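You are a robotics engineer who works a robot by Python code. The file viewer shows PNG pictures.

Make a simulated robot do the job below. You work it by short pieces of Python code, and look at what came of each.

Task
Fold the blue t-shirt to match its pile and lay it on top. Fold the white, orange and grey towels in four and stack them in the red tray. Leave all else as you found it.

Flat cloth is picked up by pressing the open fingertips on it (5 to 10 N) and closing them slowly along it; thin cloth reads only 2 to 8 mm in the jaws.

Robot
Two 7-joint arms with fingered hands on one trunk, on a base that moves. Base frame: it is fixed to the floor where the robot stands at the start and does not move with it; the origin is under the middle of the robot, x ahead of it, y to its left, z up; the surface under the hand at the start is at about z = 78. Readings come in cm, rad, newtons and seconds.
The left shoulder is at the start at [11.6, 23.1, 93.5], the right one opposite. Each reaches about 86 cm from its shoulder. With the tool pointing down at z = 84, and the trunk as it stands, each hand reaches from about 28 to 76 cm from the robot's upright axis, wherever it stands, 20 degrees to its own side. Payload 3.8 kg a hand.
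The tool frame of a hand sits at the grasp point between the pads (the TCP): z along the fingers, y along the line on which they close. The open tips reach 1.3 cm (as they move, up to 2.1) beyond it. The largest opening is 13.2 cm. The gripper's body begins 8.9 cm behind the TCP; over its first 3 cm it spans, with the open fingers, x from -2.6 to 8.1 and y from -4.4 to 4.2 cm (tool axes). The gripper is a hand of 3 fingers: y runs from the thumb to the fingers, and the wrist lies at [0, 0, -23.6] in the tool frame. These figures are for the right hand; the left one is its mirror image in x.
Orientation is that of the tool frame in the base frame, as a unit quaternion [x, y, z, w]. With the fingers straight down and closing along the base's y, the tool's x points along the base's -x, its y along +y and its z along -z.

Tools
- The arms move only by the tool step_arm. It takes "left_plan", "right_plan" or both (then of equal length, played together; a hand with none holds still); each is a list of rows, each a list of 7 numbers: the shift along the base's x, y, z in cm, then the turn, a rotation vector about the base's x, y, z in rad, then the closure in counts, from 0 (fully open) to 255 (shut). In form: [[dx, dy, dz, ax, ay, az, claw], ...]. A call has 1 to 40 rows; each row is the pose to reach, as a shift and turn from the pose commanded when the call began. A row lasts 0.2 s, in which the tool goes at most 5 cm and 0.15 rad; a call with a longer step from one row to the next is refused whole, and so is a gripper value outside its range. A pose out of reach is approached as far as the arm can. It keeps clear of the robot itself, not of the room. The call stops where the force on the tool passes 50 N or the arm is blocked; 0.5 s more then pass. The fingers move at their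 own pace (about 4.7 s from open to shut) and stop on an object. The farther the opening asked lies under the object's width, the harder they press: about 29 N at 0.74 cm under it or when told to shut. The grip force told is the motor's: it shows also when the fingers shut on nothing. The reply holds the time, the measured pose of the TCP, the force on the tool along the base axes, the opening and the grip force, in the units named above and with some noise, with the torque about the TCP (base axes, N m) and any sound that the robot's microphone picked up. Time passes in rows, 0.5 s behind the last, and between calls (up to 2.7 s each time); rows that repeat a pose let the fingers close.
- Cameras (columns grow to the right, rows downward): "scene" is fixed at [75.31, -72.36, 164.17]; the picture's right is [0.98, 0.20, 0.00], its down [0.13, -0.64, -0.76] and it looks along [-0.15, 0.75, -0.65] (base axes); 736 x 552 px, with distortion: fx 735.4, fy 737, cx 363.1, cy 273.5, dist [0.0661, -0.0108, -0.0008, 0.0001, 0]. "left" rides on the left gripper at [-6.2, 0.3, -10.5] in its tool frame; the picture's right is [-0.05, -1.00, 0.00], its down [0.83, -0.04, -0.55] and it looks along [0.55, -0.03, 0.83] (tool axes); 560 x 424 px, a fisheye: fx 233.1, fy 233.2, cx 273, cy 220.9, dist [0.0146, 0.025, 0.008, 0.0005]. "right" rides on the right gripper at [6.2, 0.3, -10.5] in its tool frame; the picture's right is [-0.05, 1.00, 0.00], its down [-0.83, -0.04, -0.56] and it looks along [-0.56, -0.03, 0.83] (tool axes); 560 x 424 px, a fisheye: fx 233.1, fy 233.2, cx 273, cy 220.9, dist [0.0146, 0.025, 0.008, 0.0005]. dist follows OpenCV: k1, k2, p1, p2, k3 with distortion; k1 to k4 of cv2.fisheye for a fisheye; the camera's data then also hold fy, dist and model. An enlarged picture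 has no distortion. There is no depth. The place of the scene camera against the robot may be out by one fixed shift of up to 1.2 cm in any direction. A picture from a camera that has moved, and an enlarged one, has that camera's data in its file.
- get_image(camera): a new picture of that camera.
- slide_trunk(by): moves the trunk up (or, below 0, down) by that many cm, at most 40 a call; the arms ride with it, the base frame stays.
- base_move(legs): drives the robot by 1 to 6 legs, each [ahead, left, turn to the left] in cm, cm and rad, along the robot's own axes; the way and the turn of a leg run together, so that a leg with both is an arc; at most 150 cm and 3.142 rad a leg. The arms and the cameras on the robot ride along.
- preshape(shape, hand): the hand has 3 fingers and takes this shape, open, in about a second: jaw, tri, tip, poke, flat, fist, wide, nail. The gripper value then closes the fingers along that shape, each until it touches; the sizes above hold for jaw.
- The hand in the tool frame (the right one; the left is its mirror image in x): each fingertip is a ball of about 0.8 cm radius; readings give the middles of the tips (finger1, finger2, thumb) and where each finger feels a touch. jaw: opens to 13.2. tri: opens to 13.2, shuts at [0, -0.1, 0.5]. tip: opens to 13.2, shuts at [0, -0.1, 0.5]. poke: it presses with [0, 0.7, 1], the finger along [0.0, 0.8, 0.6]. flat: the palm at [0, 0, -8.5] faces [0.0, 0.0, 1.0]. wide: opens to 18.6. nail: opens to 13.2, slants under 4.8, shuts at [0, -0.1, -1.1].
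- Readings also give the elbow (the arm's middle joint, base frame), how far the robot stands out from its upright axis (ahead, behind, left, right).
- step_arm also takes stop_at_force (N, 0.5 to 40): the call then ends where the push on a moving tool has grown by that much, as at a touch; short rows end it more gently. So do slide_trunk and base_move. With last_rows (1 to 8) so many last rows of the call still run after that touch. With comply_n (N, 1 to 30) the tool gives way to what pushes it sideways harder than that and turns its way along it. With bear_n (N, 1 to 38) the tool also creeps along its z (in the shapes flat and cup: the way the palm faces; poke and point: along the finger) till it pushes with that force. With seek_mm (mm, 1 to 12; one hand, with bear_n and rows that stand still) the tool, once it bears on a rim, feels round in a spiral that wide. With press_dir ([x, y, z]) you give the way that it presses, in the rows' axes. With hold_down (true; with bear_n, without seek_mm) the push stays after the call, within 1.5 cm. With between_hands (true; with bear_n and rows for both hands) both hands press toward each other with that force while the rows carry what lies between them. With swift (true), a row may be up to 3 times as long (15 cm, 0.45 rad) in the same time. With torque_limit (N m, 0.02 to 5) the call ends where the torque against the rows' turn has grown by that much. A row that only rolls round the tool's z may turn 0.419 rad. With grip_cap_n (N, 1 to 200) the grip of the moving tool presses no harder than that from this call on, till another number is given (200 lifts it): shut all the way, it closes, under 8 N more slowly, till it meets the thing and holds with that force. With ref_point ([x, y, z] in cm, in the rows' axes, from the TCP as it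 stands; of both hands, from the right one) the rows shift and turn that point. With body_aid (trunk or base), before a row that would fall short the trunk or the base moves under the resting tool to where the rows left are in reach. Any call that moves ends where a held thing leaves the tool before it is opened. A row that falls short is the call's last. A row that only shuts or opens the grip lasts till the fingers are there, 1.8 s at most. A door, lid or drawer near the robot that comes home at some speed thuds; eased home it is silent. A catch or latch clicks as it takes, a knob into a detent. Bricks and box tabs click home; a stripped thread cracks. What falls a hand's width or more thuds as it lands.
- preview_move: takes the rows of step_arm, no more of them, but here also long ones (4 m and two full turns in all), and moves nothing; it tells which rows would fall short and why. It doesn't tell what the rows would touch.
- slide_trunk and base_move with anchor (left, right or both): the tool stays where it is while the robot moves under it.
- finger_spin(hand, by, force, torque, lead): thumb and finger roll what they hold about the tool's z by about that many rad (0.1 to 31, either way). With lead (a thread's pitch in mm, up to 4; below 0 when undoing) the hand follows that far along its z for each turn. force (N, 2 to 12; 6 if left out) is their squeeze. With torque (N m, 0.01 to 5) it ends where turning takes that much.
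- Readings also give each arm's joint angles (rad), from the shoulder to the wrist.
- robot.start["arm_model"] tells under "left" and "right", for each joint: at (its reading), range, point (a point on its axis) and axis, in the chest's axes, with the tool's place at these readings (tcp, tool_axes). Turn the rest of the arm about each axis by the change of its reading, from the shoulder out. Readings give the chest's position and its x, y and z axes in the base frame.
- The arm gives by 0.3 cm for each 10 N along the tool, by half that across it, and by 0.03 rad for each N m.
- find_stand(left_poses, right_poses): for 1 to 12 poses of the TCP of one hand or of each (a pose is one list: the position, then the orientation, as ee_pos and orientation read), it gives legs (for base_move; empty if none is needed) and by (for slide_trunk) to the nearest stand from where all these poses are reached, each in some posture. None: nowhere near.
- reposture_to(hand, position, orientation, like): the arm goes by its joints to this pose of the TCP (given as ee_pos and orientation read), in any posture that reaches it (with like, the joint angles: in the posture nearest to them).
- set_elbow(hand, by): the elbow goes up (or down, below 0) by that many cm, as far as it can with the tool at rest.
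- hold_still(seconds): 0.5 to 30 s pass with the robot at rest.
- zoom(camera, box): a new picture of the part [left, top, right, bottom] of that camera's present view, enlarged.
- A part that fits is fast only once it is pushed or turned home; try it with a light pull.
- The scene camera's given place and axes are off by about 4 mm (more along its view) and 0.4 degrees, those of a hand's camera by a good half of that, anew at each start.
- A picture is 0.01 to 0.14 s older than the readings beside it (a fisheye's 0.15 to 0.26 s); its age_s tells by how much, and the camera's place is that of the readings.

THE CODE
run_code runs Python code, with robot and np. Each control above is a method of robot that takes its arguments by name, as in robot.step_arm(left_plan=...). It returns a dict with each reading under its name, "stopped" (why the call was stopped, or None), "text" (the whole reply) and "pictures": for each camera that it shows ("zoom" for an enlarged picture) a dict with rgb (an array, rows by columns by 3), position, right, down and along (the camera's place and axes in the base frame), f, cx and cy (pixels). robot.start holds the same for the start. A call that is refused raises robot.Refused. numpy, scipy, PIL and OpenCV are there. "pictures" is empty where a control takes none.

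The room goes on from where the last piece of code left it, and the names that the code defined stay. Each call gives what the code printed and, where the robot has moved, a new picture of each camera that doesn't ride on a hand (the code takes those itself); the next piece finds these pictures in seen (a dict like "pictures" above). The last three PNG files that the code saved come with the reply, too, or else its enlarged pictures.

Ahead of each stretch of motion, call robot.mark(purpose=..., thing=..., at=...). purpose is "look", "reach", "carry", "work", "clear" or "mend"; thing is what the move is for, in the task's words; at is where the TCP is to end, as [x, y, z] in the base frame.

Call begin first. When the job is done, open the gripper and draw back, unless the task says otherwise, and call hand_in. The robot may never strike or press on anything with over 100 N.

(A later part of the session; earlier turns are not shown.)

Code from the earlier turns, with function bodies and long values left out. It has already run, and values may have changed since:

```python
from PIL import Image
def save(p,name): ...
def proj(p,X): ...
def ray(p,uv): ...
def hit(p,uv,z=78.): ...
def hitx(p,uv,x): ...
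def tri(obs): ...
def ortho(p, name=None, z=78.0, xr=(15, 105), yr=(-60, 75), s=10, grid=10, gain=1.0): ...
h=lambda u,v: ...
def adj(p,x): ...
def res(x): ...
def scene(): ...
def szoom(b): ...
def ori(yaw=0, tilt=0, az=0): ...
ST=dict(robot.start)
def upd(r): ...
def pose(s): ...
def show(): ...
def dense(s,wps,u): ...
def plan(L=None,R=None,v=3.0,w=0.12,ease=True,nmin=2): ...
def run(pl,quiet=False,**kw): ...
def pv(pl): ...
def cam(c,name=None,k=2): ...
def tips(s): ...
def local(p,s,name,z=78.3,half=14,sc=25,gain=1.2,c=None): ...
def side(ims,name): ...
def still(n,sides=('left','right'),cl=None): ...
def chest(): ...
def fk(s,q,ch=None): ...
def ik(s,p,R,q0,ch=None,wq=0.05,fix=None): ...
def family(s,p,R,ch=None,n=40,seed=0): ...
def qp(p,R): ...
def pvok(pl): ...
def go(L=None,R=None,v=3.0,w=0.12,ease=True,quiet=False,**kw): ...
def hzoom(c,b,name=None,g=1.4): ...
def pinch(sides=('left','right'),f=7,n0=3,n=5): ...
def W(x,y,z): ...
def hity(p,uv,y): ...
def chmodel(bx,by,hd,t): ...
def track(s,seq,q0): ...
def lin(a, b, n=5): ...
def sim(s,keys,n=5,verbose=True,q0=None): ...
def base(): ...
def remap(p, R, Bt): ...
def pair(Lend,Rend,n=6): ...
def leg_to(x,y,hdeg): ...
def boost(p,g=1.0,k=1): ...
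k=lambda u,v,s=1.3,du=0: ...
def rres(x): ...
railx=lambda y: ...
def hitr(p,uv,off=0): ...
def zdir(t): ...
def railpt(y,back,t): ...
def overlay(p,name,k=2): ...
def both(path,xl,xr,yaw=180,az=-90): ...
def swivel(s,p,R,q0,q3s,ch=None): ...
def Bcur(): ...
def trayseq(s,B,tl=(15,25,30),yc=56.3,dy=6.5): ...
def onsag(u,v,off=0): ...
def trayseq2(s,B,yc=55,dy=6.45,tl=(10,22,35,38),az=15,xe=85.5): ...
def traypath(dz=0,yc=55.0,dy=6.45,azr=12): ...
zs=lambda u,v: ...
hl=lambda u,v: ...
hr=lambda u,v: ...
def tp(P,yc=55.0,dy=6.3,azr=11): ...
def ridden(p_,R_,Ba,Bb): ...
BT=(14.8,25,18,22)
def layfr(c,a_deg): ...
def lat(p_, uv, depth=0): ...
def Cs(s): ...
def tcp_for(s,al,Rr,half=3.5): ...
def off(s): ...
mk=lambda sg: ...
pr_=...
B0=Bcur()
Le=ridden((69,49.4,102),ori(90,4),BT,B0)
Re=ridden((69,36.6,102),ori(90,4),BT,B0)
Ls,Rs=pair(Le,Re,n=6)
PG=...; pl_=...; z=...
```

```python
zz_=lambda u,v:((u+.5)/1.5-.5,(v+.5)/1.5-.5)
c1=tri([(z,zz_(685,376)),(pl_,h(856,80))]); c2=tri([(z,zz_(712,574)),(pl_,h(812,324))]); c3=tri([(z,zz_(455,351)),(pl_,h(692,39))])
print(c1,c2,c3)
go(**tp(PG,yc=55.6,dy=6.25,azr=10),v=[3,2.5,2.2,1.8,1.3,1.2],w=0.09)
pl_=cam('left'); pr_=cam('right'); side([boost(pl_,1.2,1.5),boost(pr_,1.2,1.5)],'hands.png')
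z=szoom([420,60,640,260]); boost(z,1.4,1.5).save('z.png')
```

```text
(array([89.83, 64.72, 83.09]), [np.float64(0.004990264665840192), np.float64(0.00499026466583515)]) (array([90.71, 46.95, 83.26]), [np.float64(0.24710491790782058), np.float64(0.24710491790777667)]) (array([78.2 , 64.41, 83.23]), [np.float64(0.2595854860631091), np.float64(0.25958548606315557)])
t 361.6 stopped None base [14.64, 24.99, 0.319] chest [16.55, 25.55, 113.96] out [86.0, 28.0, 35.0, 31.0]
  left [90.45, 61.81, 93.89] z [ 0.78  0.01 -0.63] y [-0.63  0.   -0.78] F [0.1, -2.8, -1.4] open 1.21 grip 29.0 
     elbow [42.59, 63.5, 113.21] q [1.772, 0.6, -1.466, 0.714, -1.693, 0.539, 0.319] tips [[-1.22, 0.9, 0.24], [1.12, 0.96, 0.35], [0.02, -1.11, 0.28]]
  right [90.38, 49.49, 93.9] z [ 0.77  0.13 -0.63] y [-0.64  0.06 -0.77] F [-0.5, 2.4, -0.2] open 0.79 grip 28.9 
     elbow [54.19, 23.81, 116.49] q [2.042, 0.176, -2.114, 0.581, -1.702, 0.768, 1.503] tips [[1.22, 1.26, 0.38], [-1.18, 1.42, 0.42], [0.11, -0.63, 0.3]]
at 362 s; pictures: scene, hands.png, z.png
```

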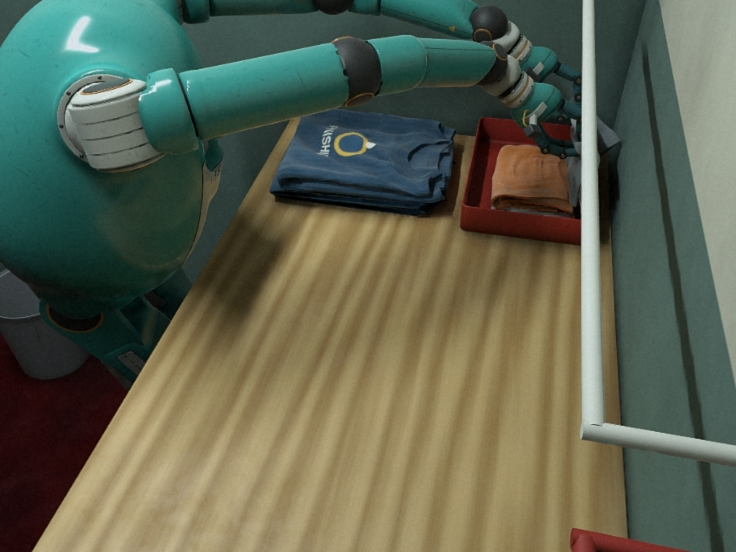

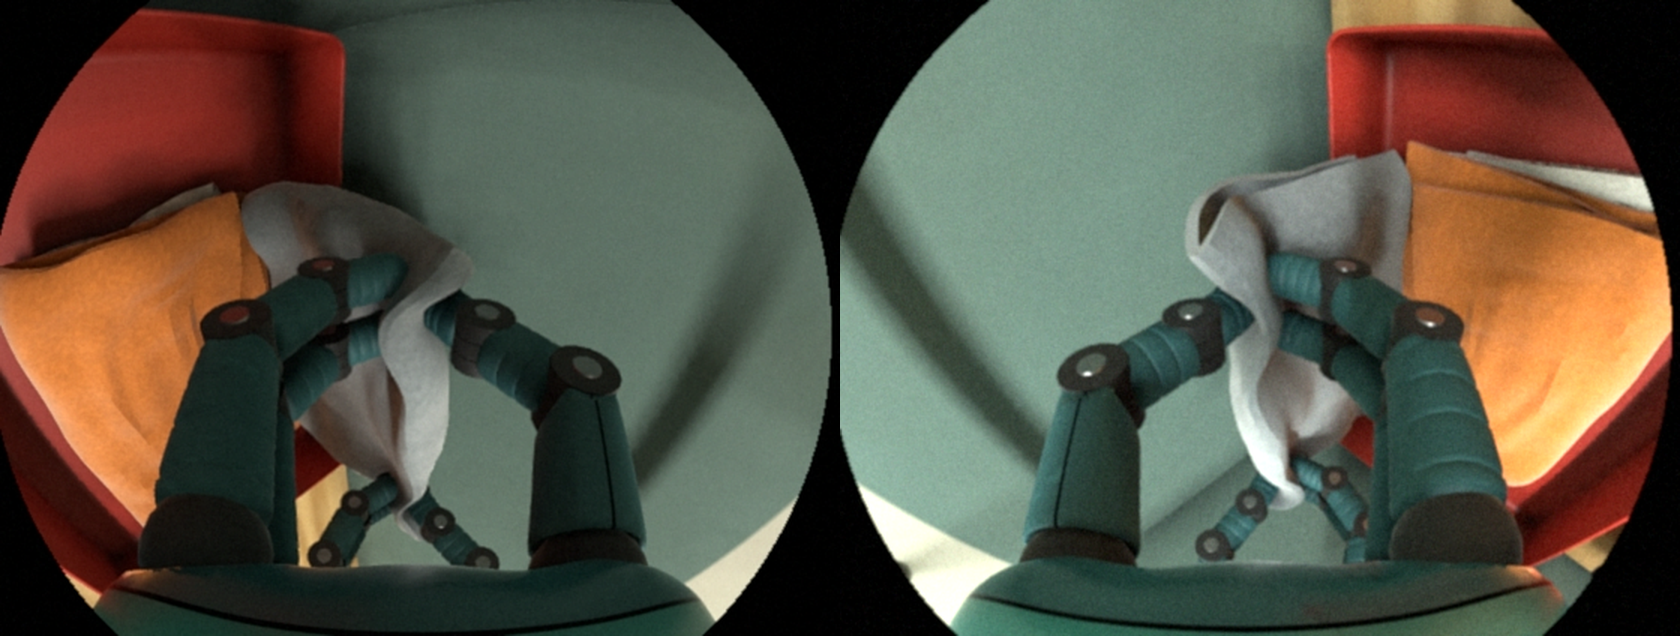

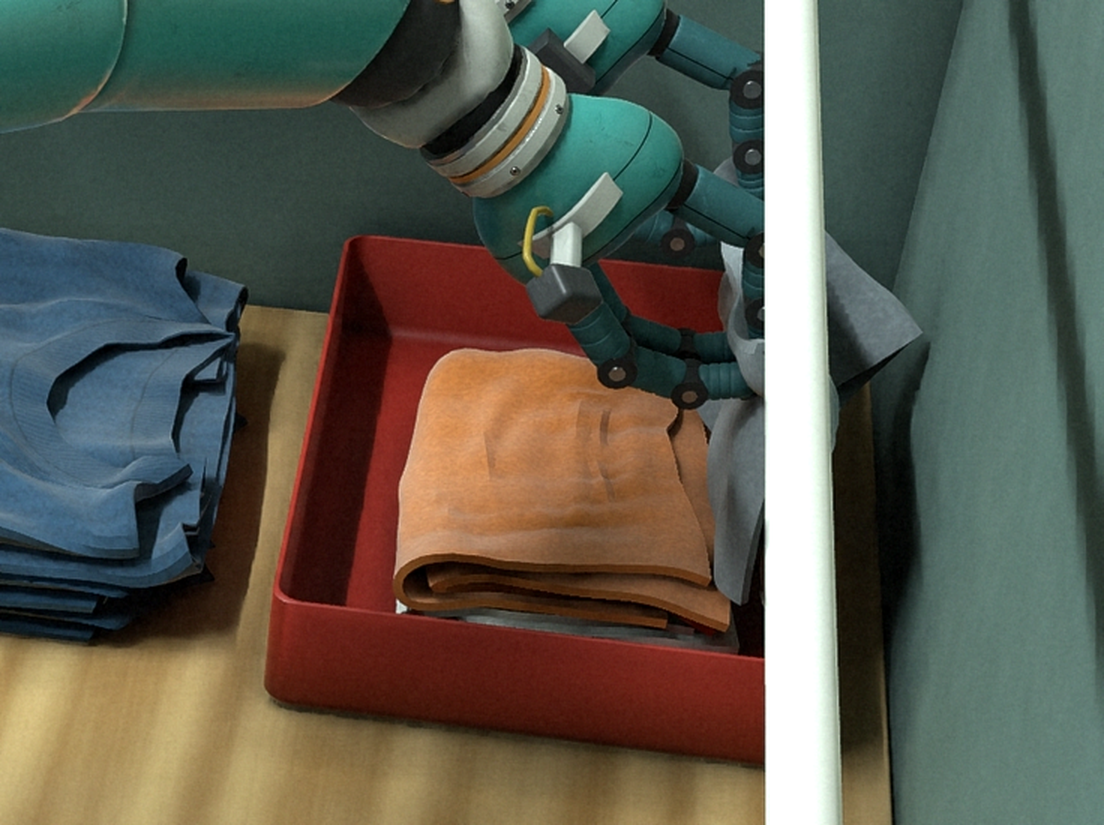

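```python
P2=[(88.6,93.9,48),(86,92.3,43),(83.2,90.3,39),(80.8,88.7,35)]
go(**tp(P2,yc=55.6,dy=6.1,azr=7),v=1.3,w=0.08)
pl_=cam('left'); pr_=cam('right'); side([boost(pl_,1.2,1.5),boost(pr_,1.2,1.5)],'hands.png')
z=szoom([420,60,640,260]); boost(z,1.4,1.5).save('z.png')
```

```text
t 365.1 stopped None base [14.64, 24.99, 0.319] chest [16.53, 25.55, 113.96] out [77.0, 28.0, 42.0, 31.0]
  left [80.79, 61.74, 88.73] z [ 0.58 -0.   -0.82] y [-0.82  0.   -0.58] F [0.3, -0.8, -1.1] open 1.17 grip 29.4 
     elbow [39.09, 69.18, 115.3] q [1.78, 0.815, -1.576, 1.133, -1.7, 0.744, 0.518] tips [[-1.23, 0.98, 0.31], [1.26, 1.01, 0.22], [0.0, -0.99, 0.27]]
  right [80.86, 49.39, 88.72] z [ 0.57  0.07 -0.82] y [-0.82  0.02 -0.57] F [-0.6, 0.9, 0.0] open 0.78 grip 29.0 
     elbow [54.5, 23.09, 119.01] q [2.103, 0.223, -2.066, 0.864, -1.541, 0.916, 1.536] tips [[1.13, 1.29, 0.48], [-1.29, 1.46, 0.39], [-0.03, -0.51, 0.2]]
at 365 s; pictures: scene, hands.png, z.png
```

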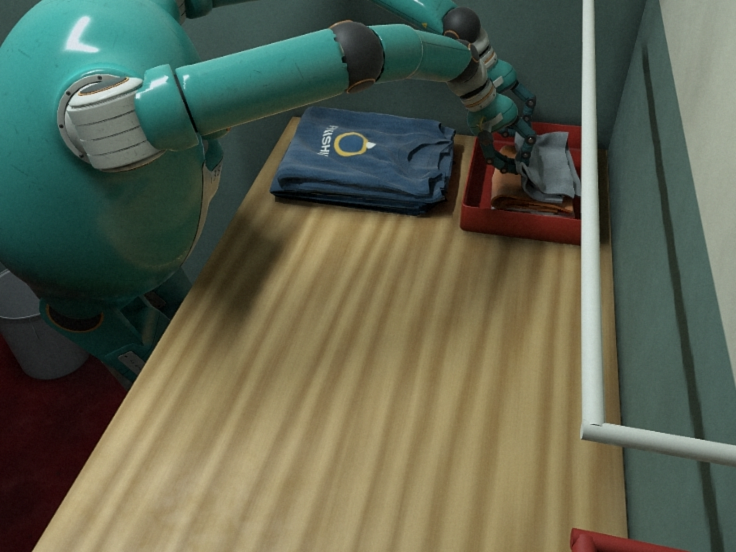

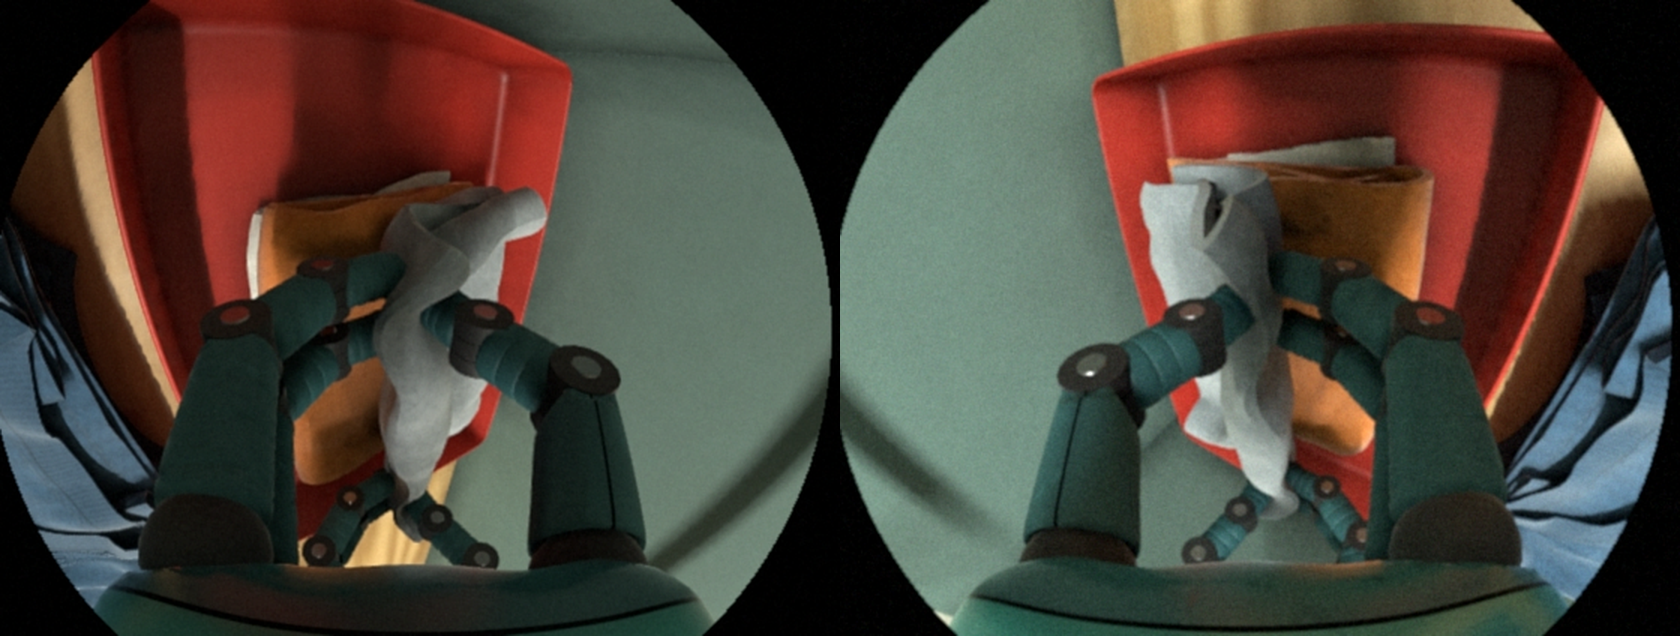

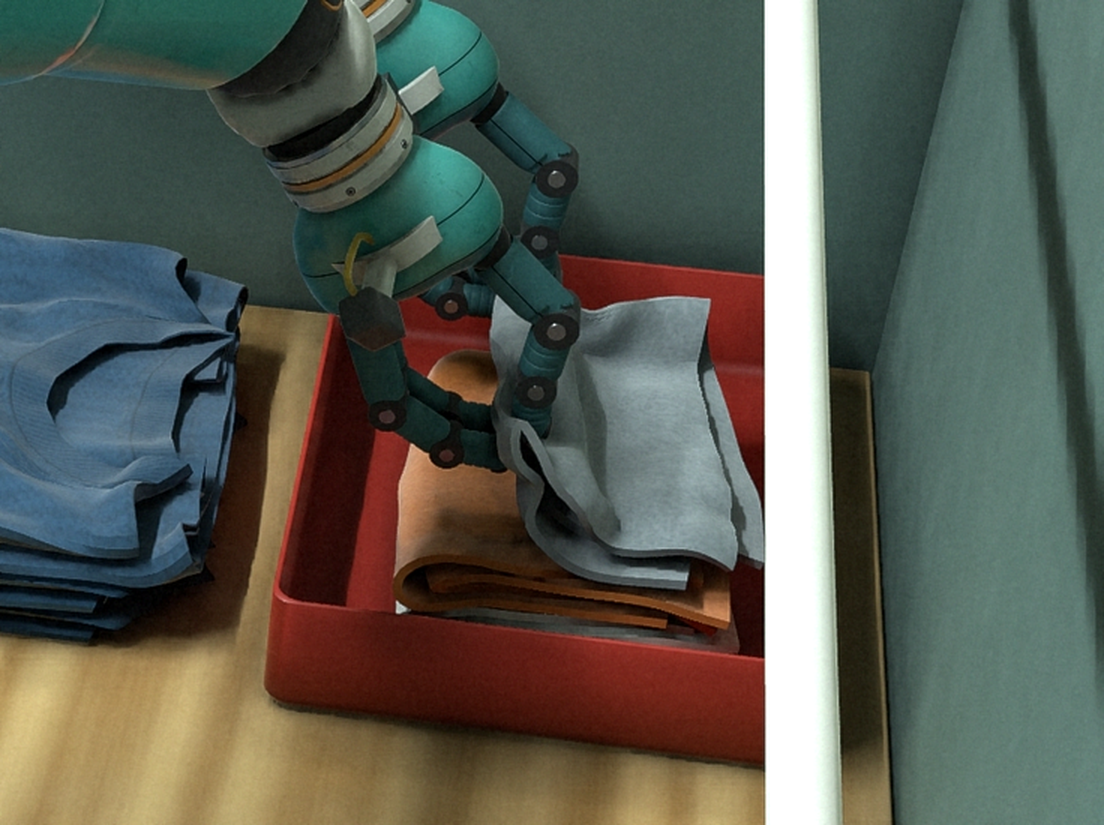

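```python
robot.mark(purpose='clear',thing='grey towel',at=[72,57,101])
A=[(80.1,88.1,32,255,-0.3,6.2),(79.7,88.0,31,205,-0.4,6.25),(79.3,88.3,28,180,-0.45,6.3),(77.8,90.4,24,165,-0.8,6.5),(74.8,96,16,150,-2.8,7),(72,101,12,135,-6.3,7.8)]
mk=lambda sg,az:[((x,55.6+yo+sg*dy,zz),ori(90,t,az),c) for x,zz,t,c,yo,dy in A]
ey=[round(b__,1) for a_,b__ in sim('left',[(*pose('left'),Bcur())]+[(a_,r_,Bcur()) for a_,r_,c_ in mk(1,0)],verbose=False)]; print(ey)
if max(ey)<70.4:
    go(L=mk(1,0),R=mk(-1,7),v=[0.6,0.5,0.5,1.2,2.5,3],w=0.08)
    pl_=cam('left'); pr_=cam('right'); side([boost(pl_,1.2,1.5),boost(pr_,1.2,1.5)],'hands.png')
    z=szoom([450,90,620,260]); boost(z,1.4,1.5).save('z.png')
    side([ortho(pl_,None,z=84.8,xr=(68,98),yr=(38,75),s=20,grid=5,gain=1.2),ortho(pr_,None,z=84.8,xr=(68,98),yr=(38,75),s=20,grid=5,gain=1.2)],'o.png')
```

```text
[np.float64(68.9), np.float64(68.6), np.float64(68.5), np.float64(68.2), np.float64(68.2), np.float64(67.6)]
t 369.4 stopped None base [14.64, 24.99, 0.319] chest [16.55, 25.55, 113.96] out [70.0, 28.0, 41.0, 32.0]
  left [71.95, 57.14, 100.98] z [ 0.21 -0.   -0.98] y [-0.98 -0.01 -0.21] F [0.2, 0.4, -1.0] open 6.12 grip 0.1 
     elbow [39.0, 67.61, 123.41] q [2.037, 0.843, -1.503, 1.185, -1.381, 1.377, 0.466] tips [[-1.23, 3.86, 0.48], [1.19, 3.83, 0.46], [-0.03, -4.01, 0.4]]
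  right [71.95, 41.51, 100.99] z [ 0.2   0.03 -0.98] y [-0.98  0.   -0.2 ] F [-0.3, -0.1, -0.1] open 6.11 grip 0.1 
     elbow [56.29, 13.42, 128.81] q [2.293, 0.606, -1.822, 1.237, -1.19, 1.278, 1.33] tips [[1.21, 3.89, 0.45], [-1.25, 3.79, 0.53], [0.01, -3.97, 0.37]]
at 369 s; pictures: scene, hands.png, z.png, o.png
```

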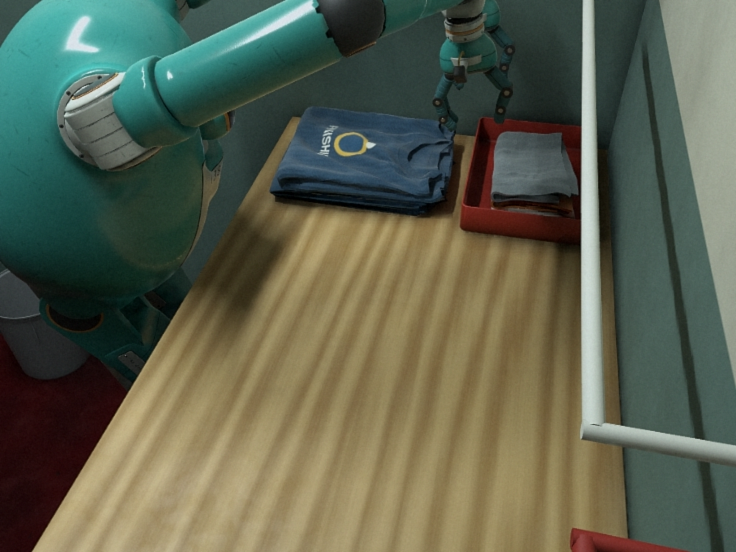

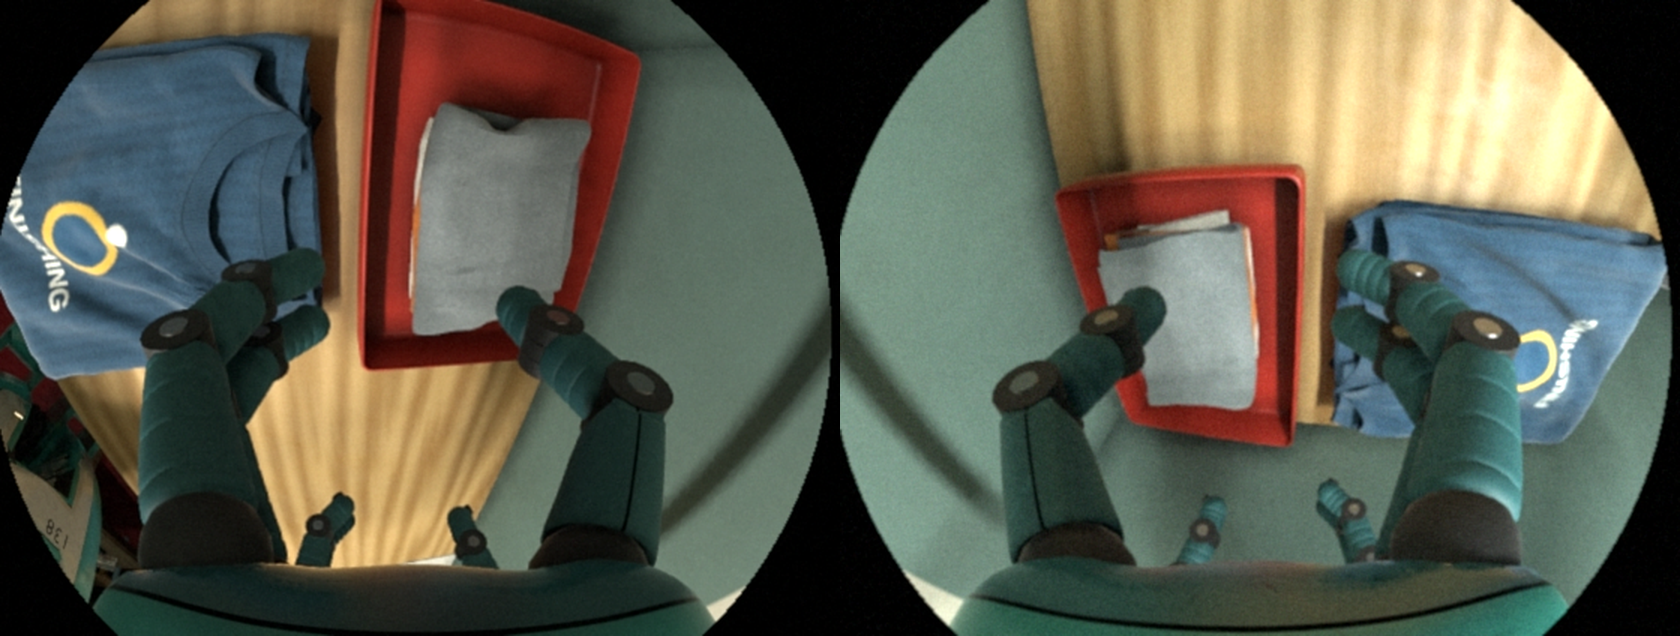

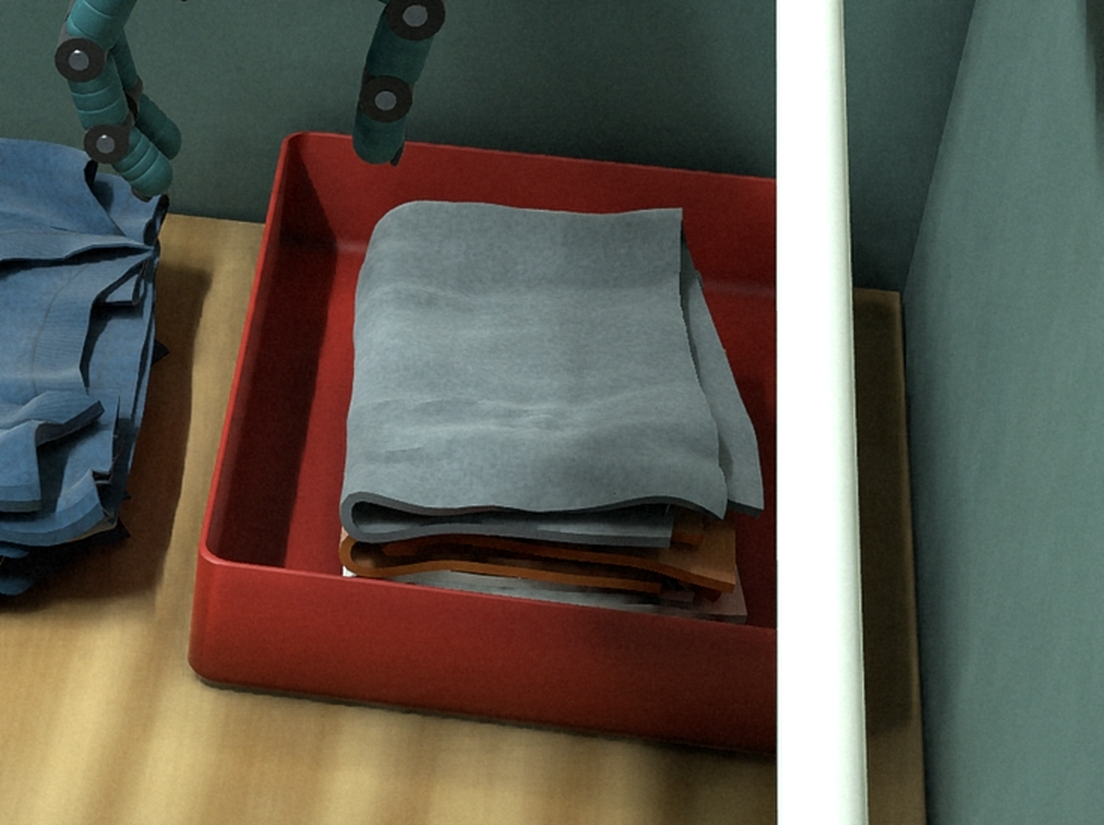

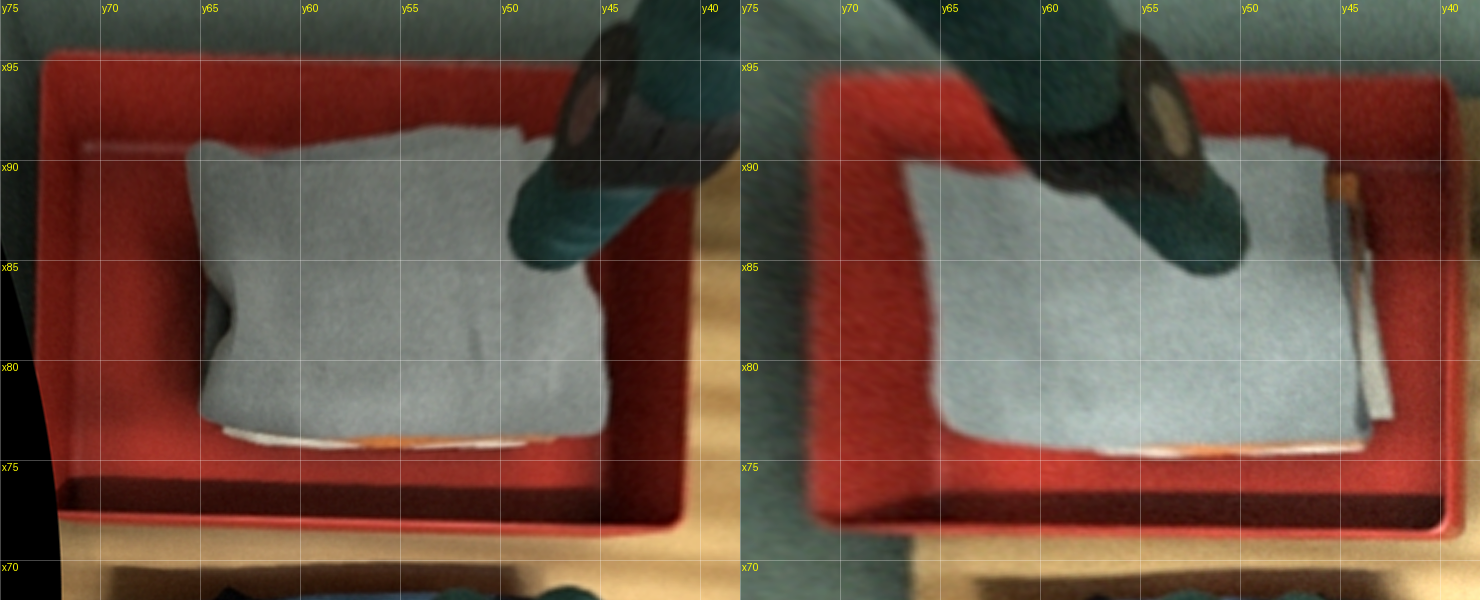

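```python
robot.mark(purpose='clear',thing='grey towel',at=[60,38,105])
Lp=[((68,48,103),ori(92,8),80),((60,38,105),ori(96,4),0)]; Rp=[((68.5,30,103),ori(92,8),80),((63,15,105),ori(96,4),0)]
ey=[round(float(b__),1) for a_,b__ in sim('left',[(*pose('left'),Bcur())]+[(a_,r_,Bcur()) for a_,r_,c_ in Lp],verbose=False)]; print(ey)
if max(ey)<69.5:
    go(L=Lp,R=Rp,v=3)
p=cam('scene','sc.png'); pl_=cam('left'); pr_=cam('right'); side([boost(pl_,1.1,1.5),boost(pr_,1.1,1.5)],'hands.png')
Image.fromarray(robot.start['pictures']['scene']['rgb']).resize((1104,828),Image.LANCZOS).save('start.png')
```

```text
[67.0, 64.4]
t 372.7 stopped None base [14.64, 24.99, 0.319] chest [16.56, 25.55, 113.92] out [56.0, 28.0, 34.0, 55.0]
  left [60.05, 37.96, 105.02] z [ 0.07 -0.   -1.  ] y [-0.99 -0.1  -0.07] F [0.1, 0.7, -0.5] open 13.07 grip 0.0 
     elbow [40.29, 61.81, 128.8] q [2.244, 0.705, -1.475, 1.578, -1.211, 1.484, 1.115] tips [[-1.16, 7.49, 0.45], [1.2, 7.43, 0.5], [-0.07, -7.5, 0.26]]
  right [62.99, 15.04, 104.98] z [ 0.08  0.   -1.  ] y [-0.99 -0.11 -0.08] F [-0.4, -0.1, -0.1] open 13.1 grip 0.1 
     elbow [50.3, -12.71, 131.48] q [2.468, 1.452, -1.89, 2.058, -1.169, 1.407, 1.189] tips [[1.18, 7.39, 0.56], [-1.22, 7.32, 0.5], [0.1, -7.56, 0.36]]
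at 373 s; pictures: scene, sc.png, hands.png, start.png
```

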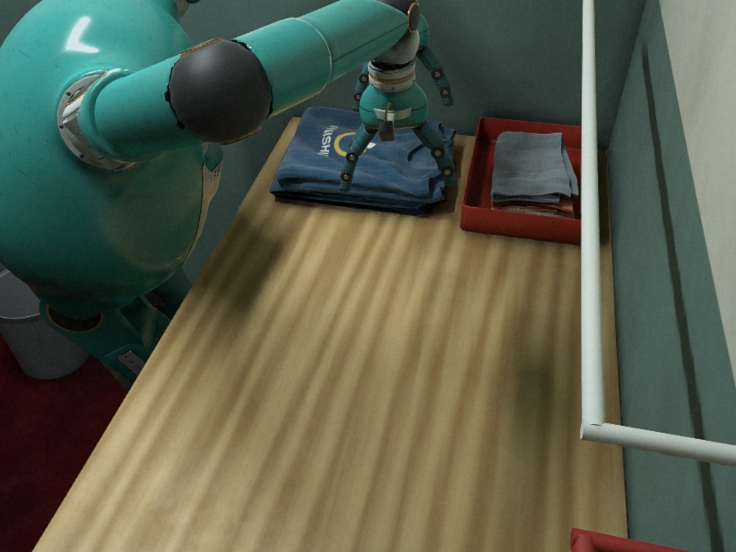

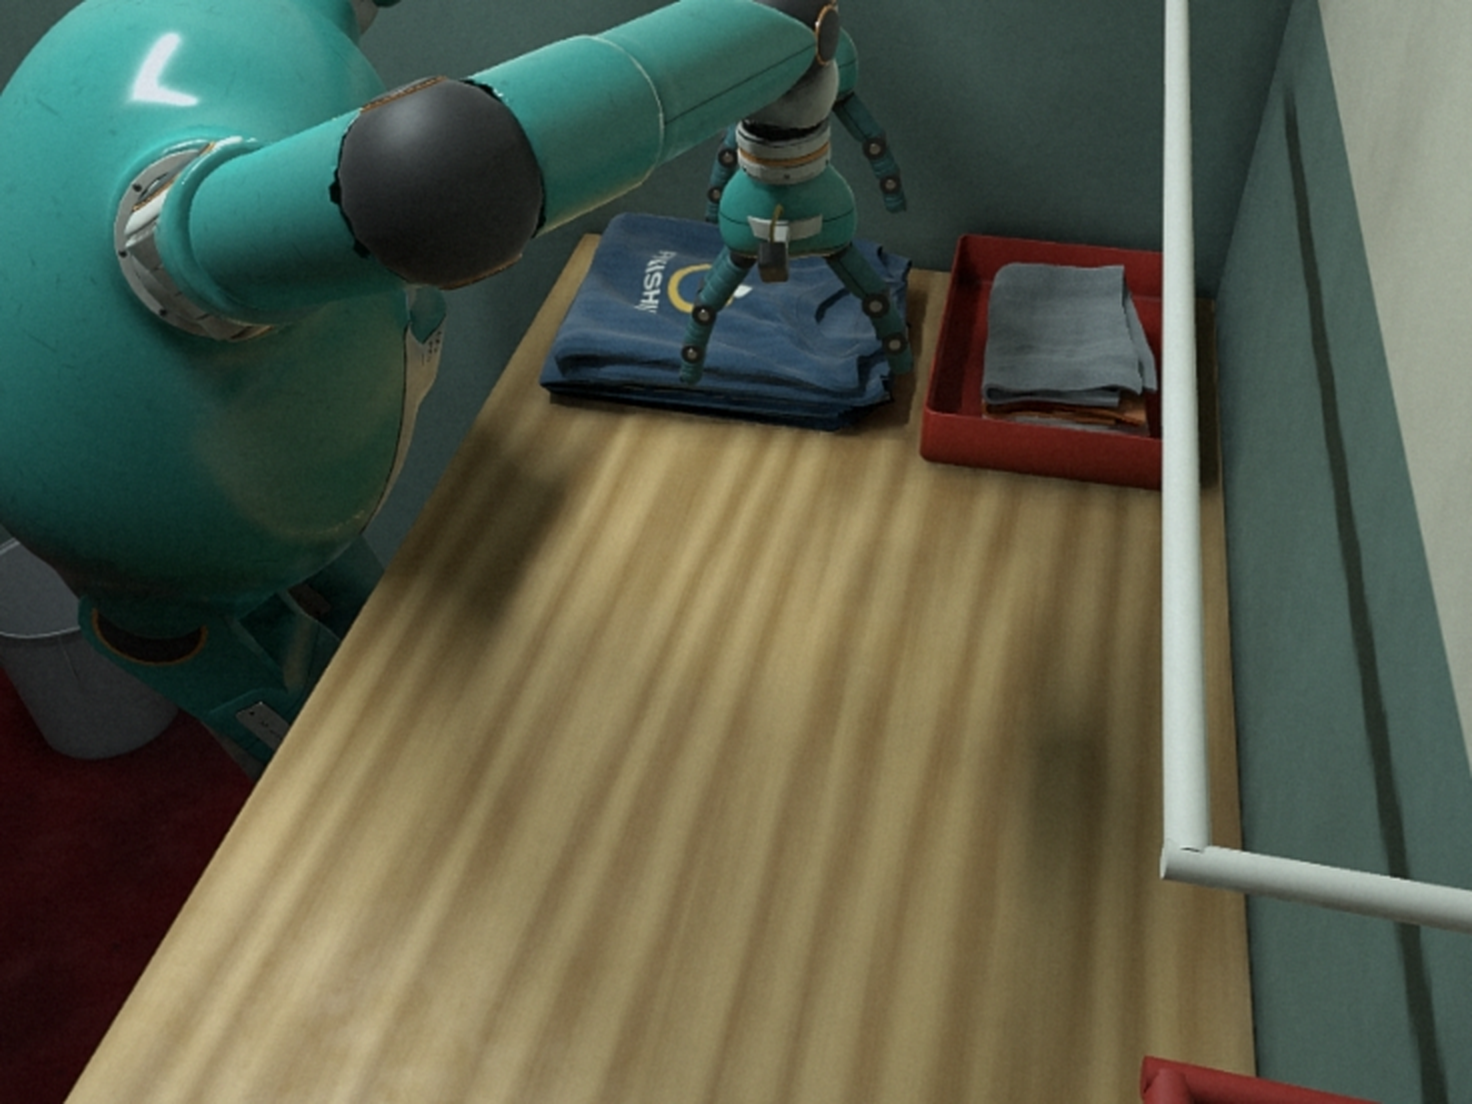

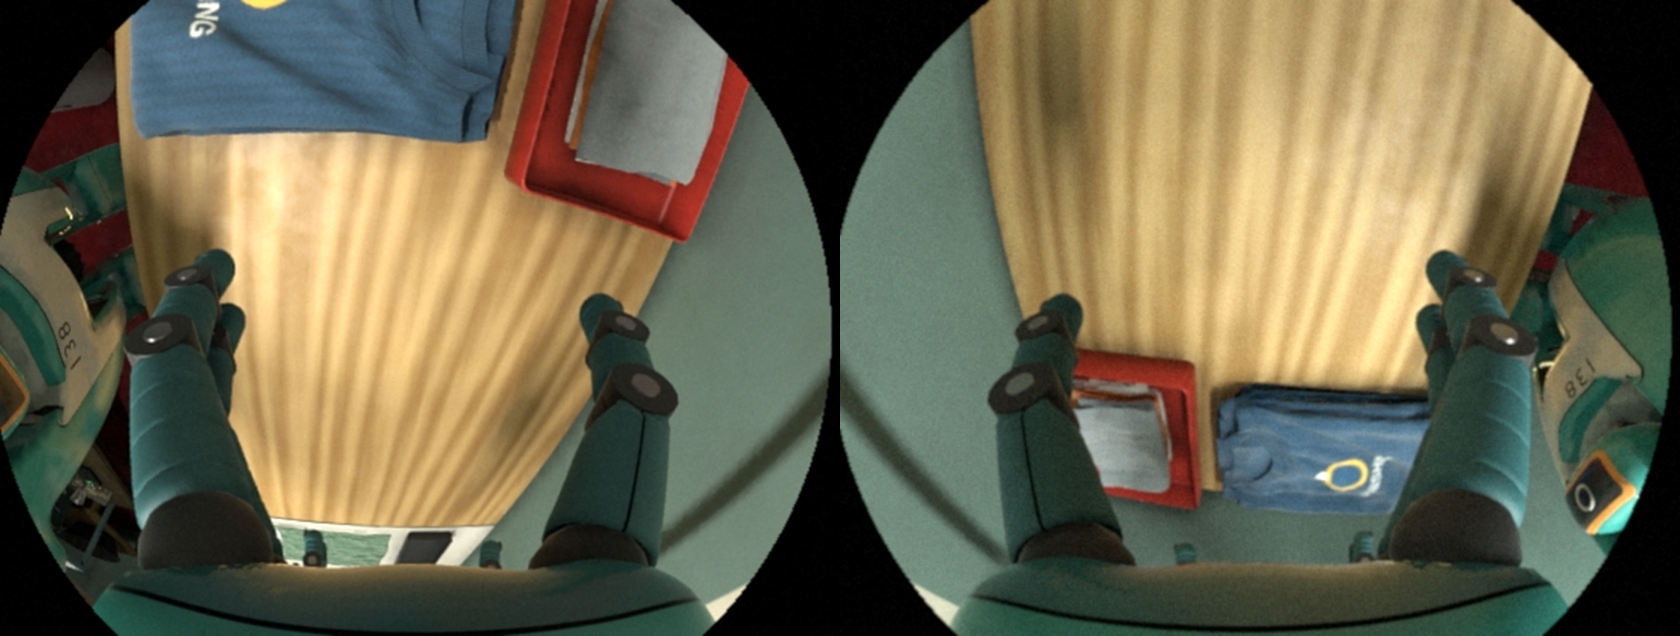

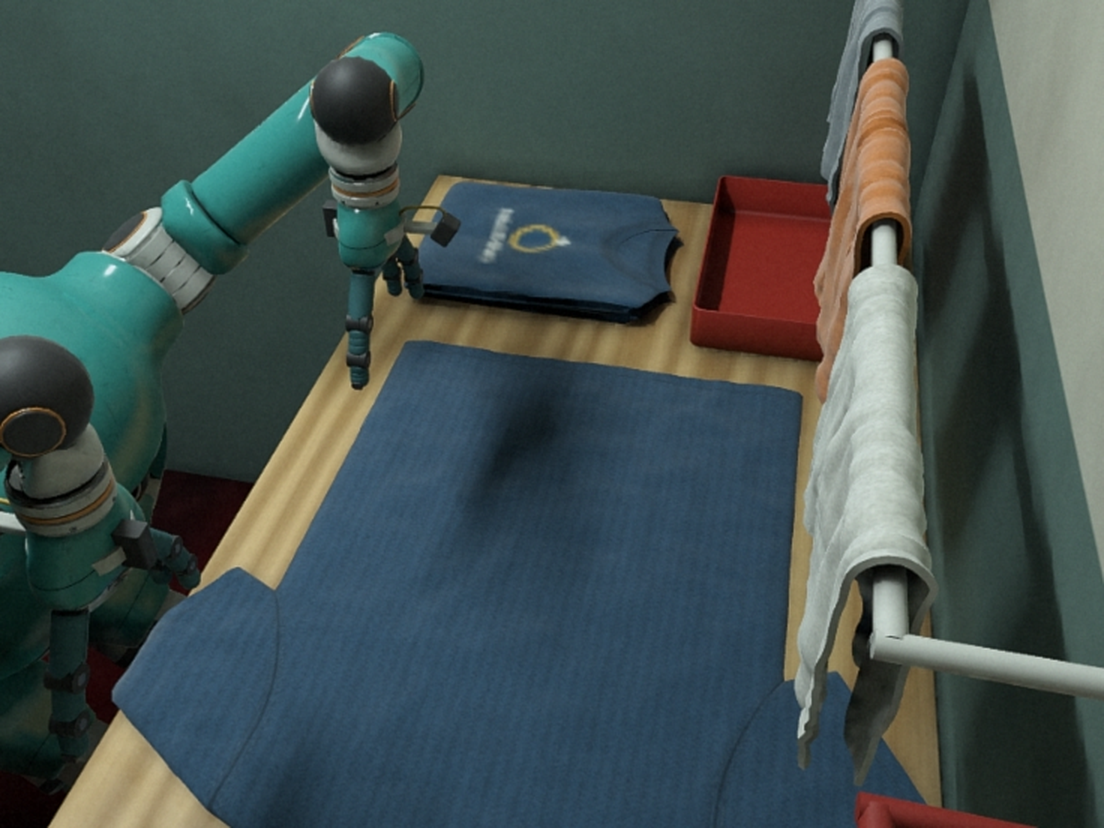

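Request:
hand_in()

```text
Handed in.
```

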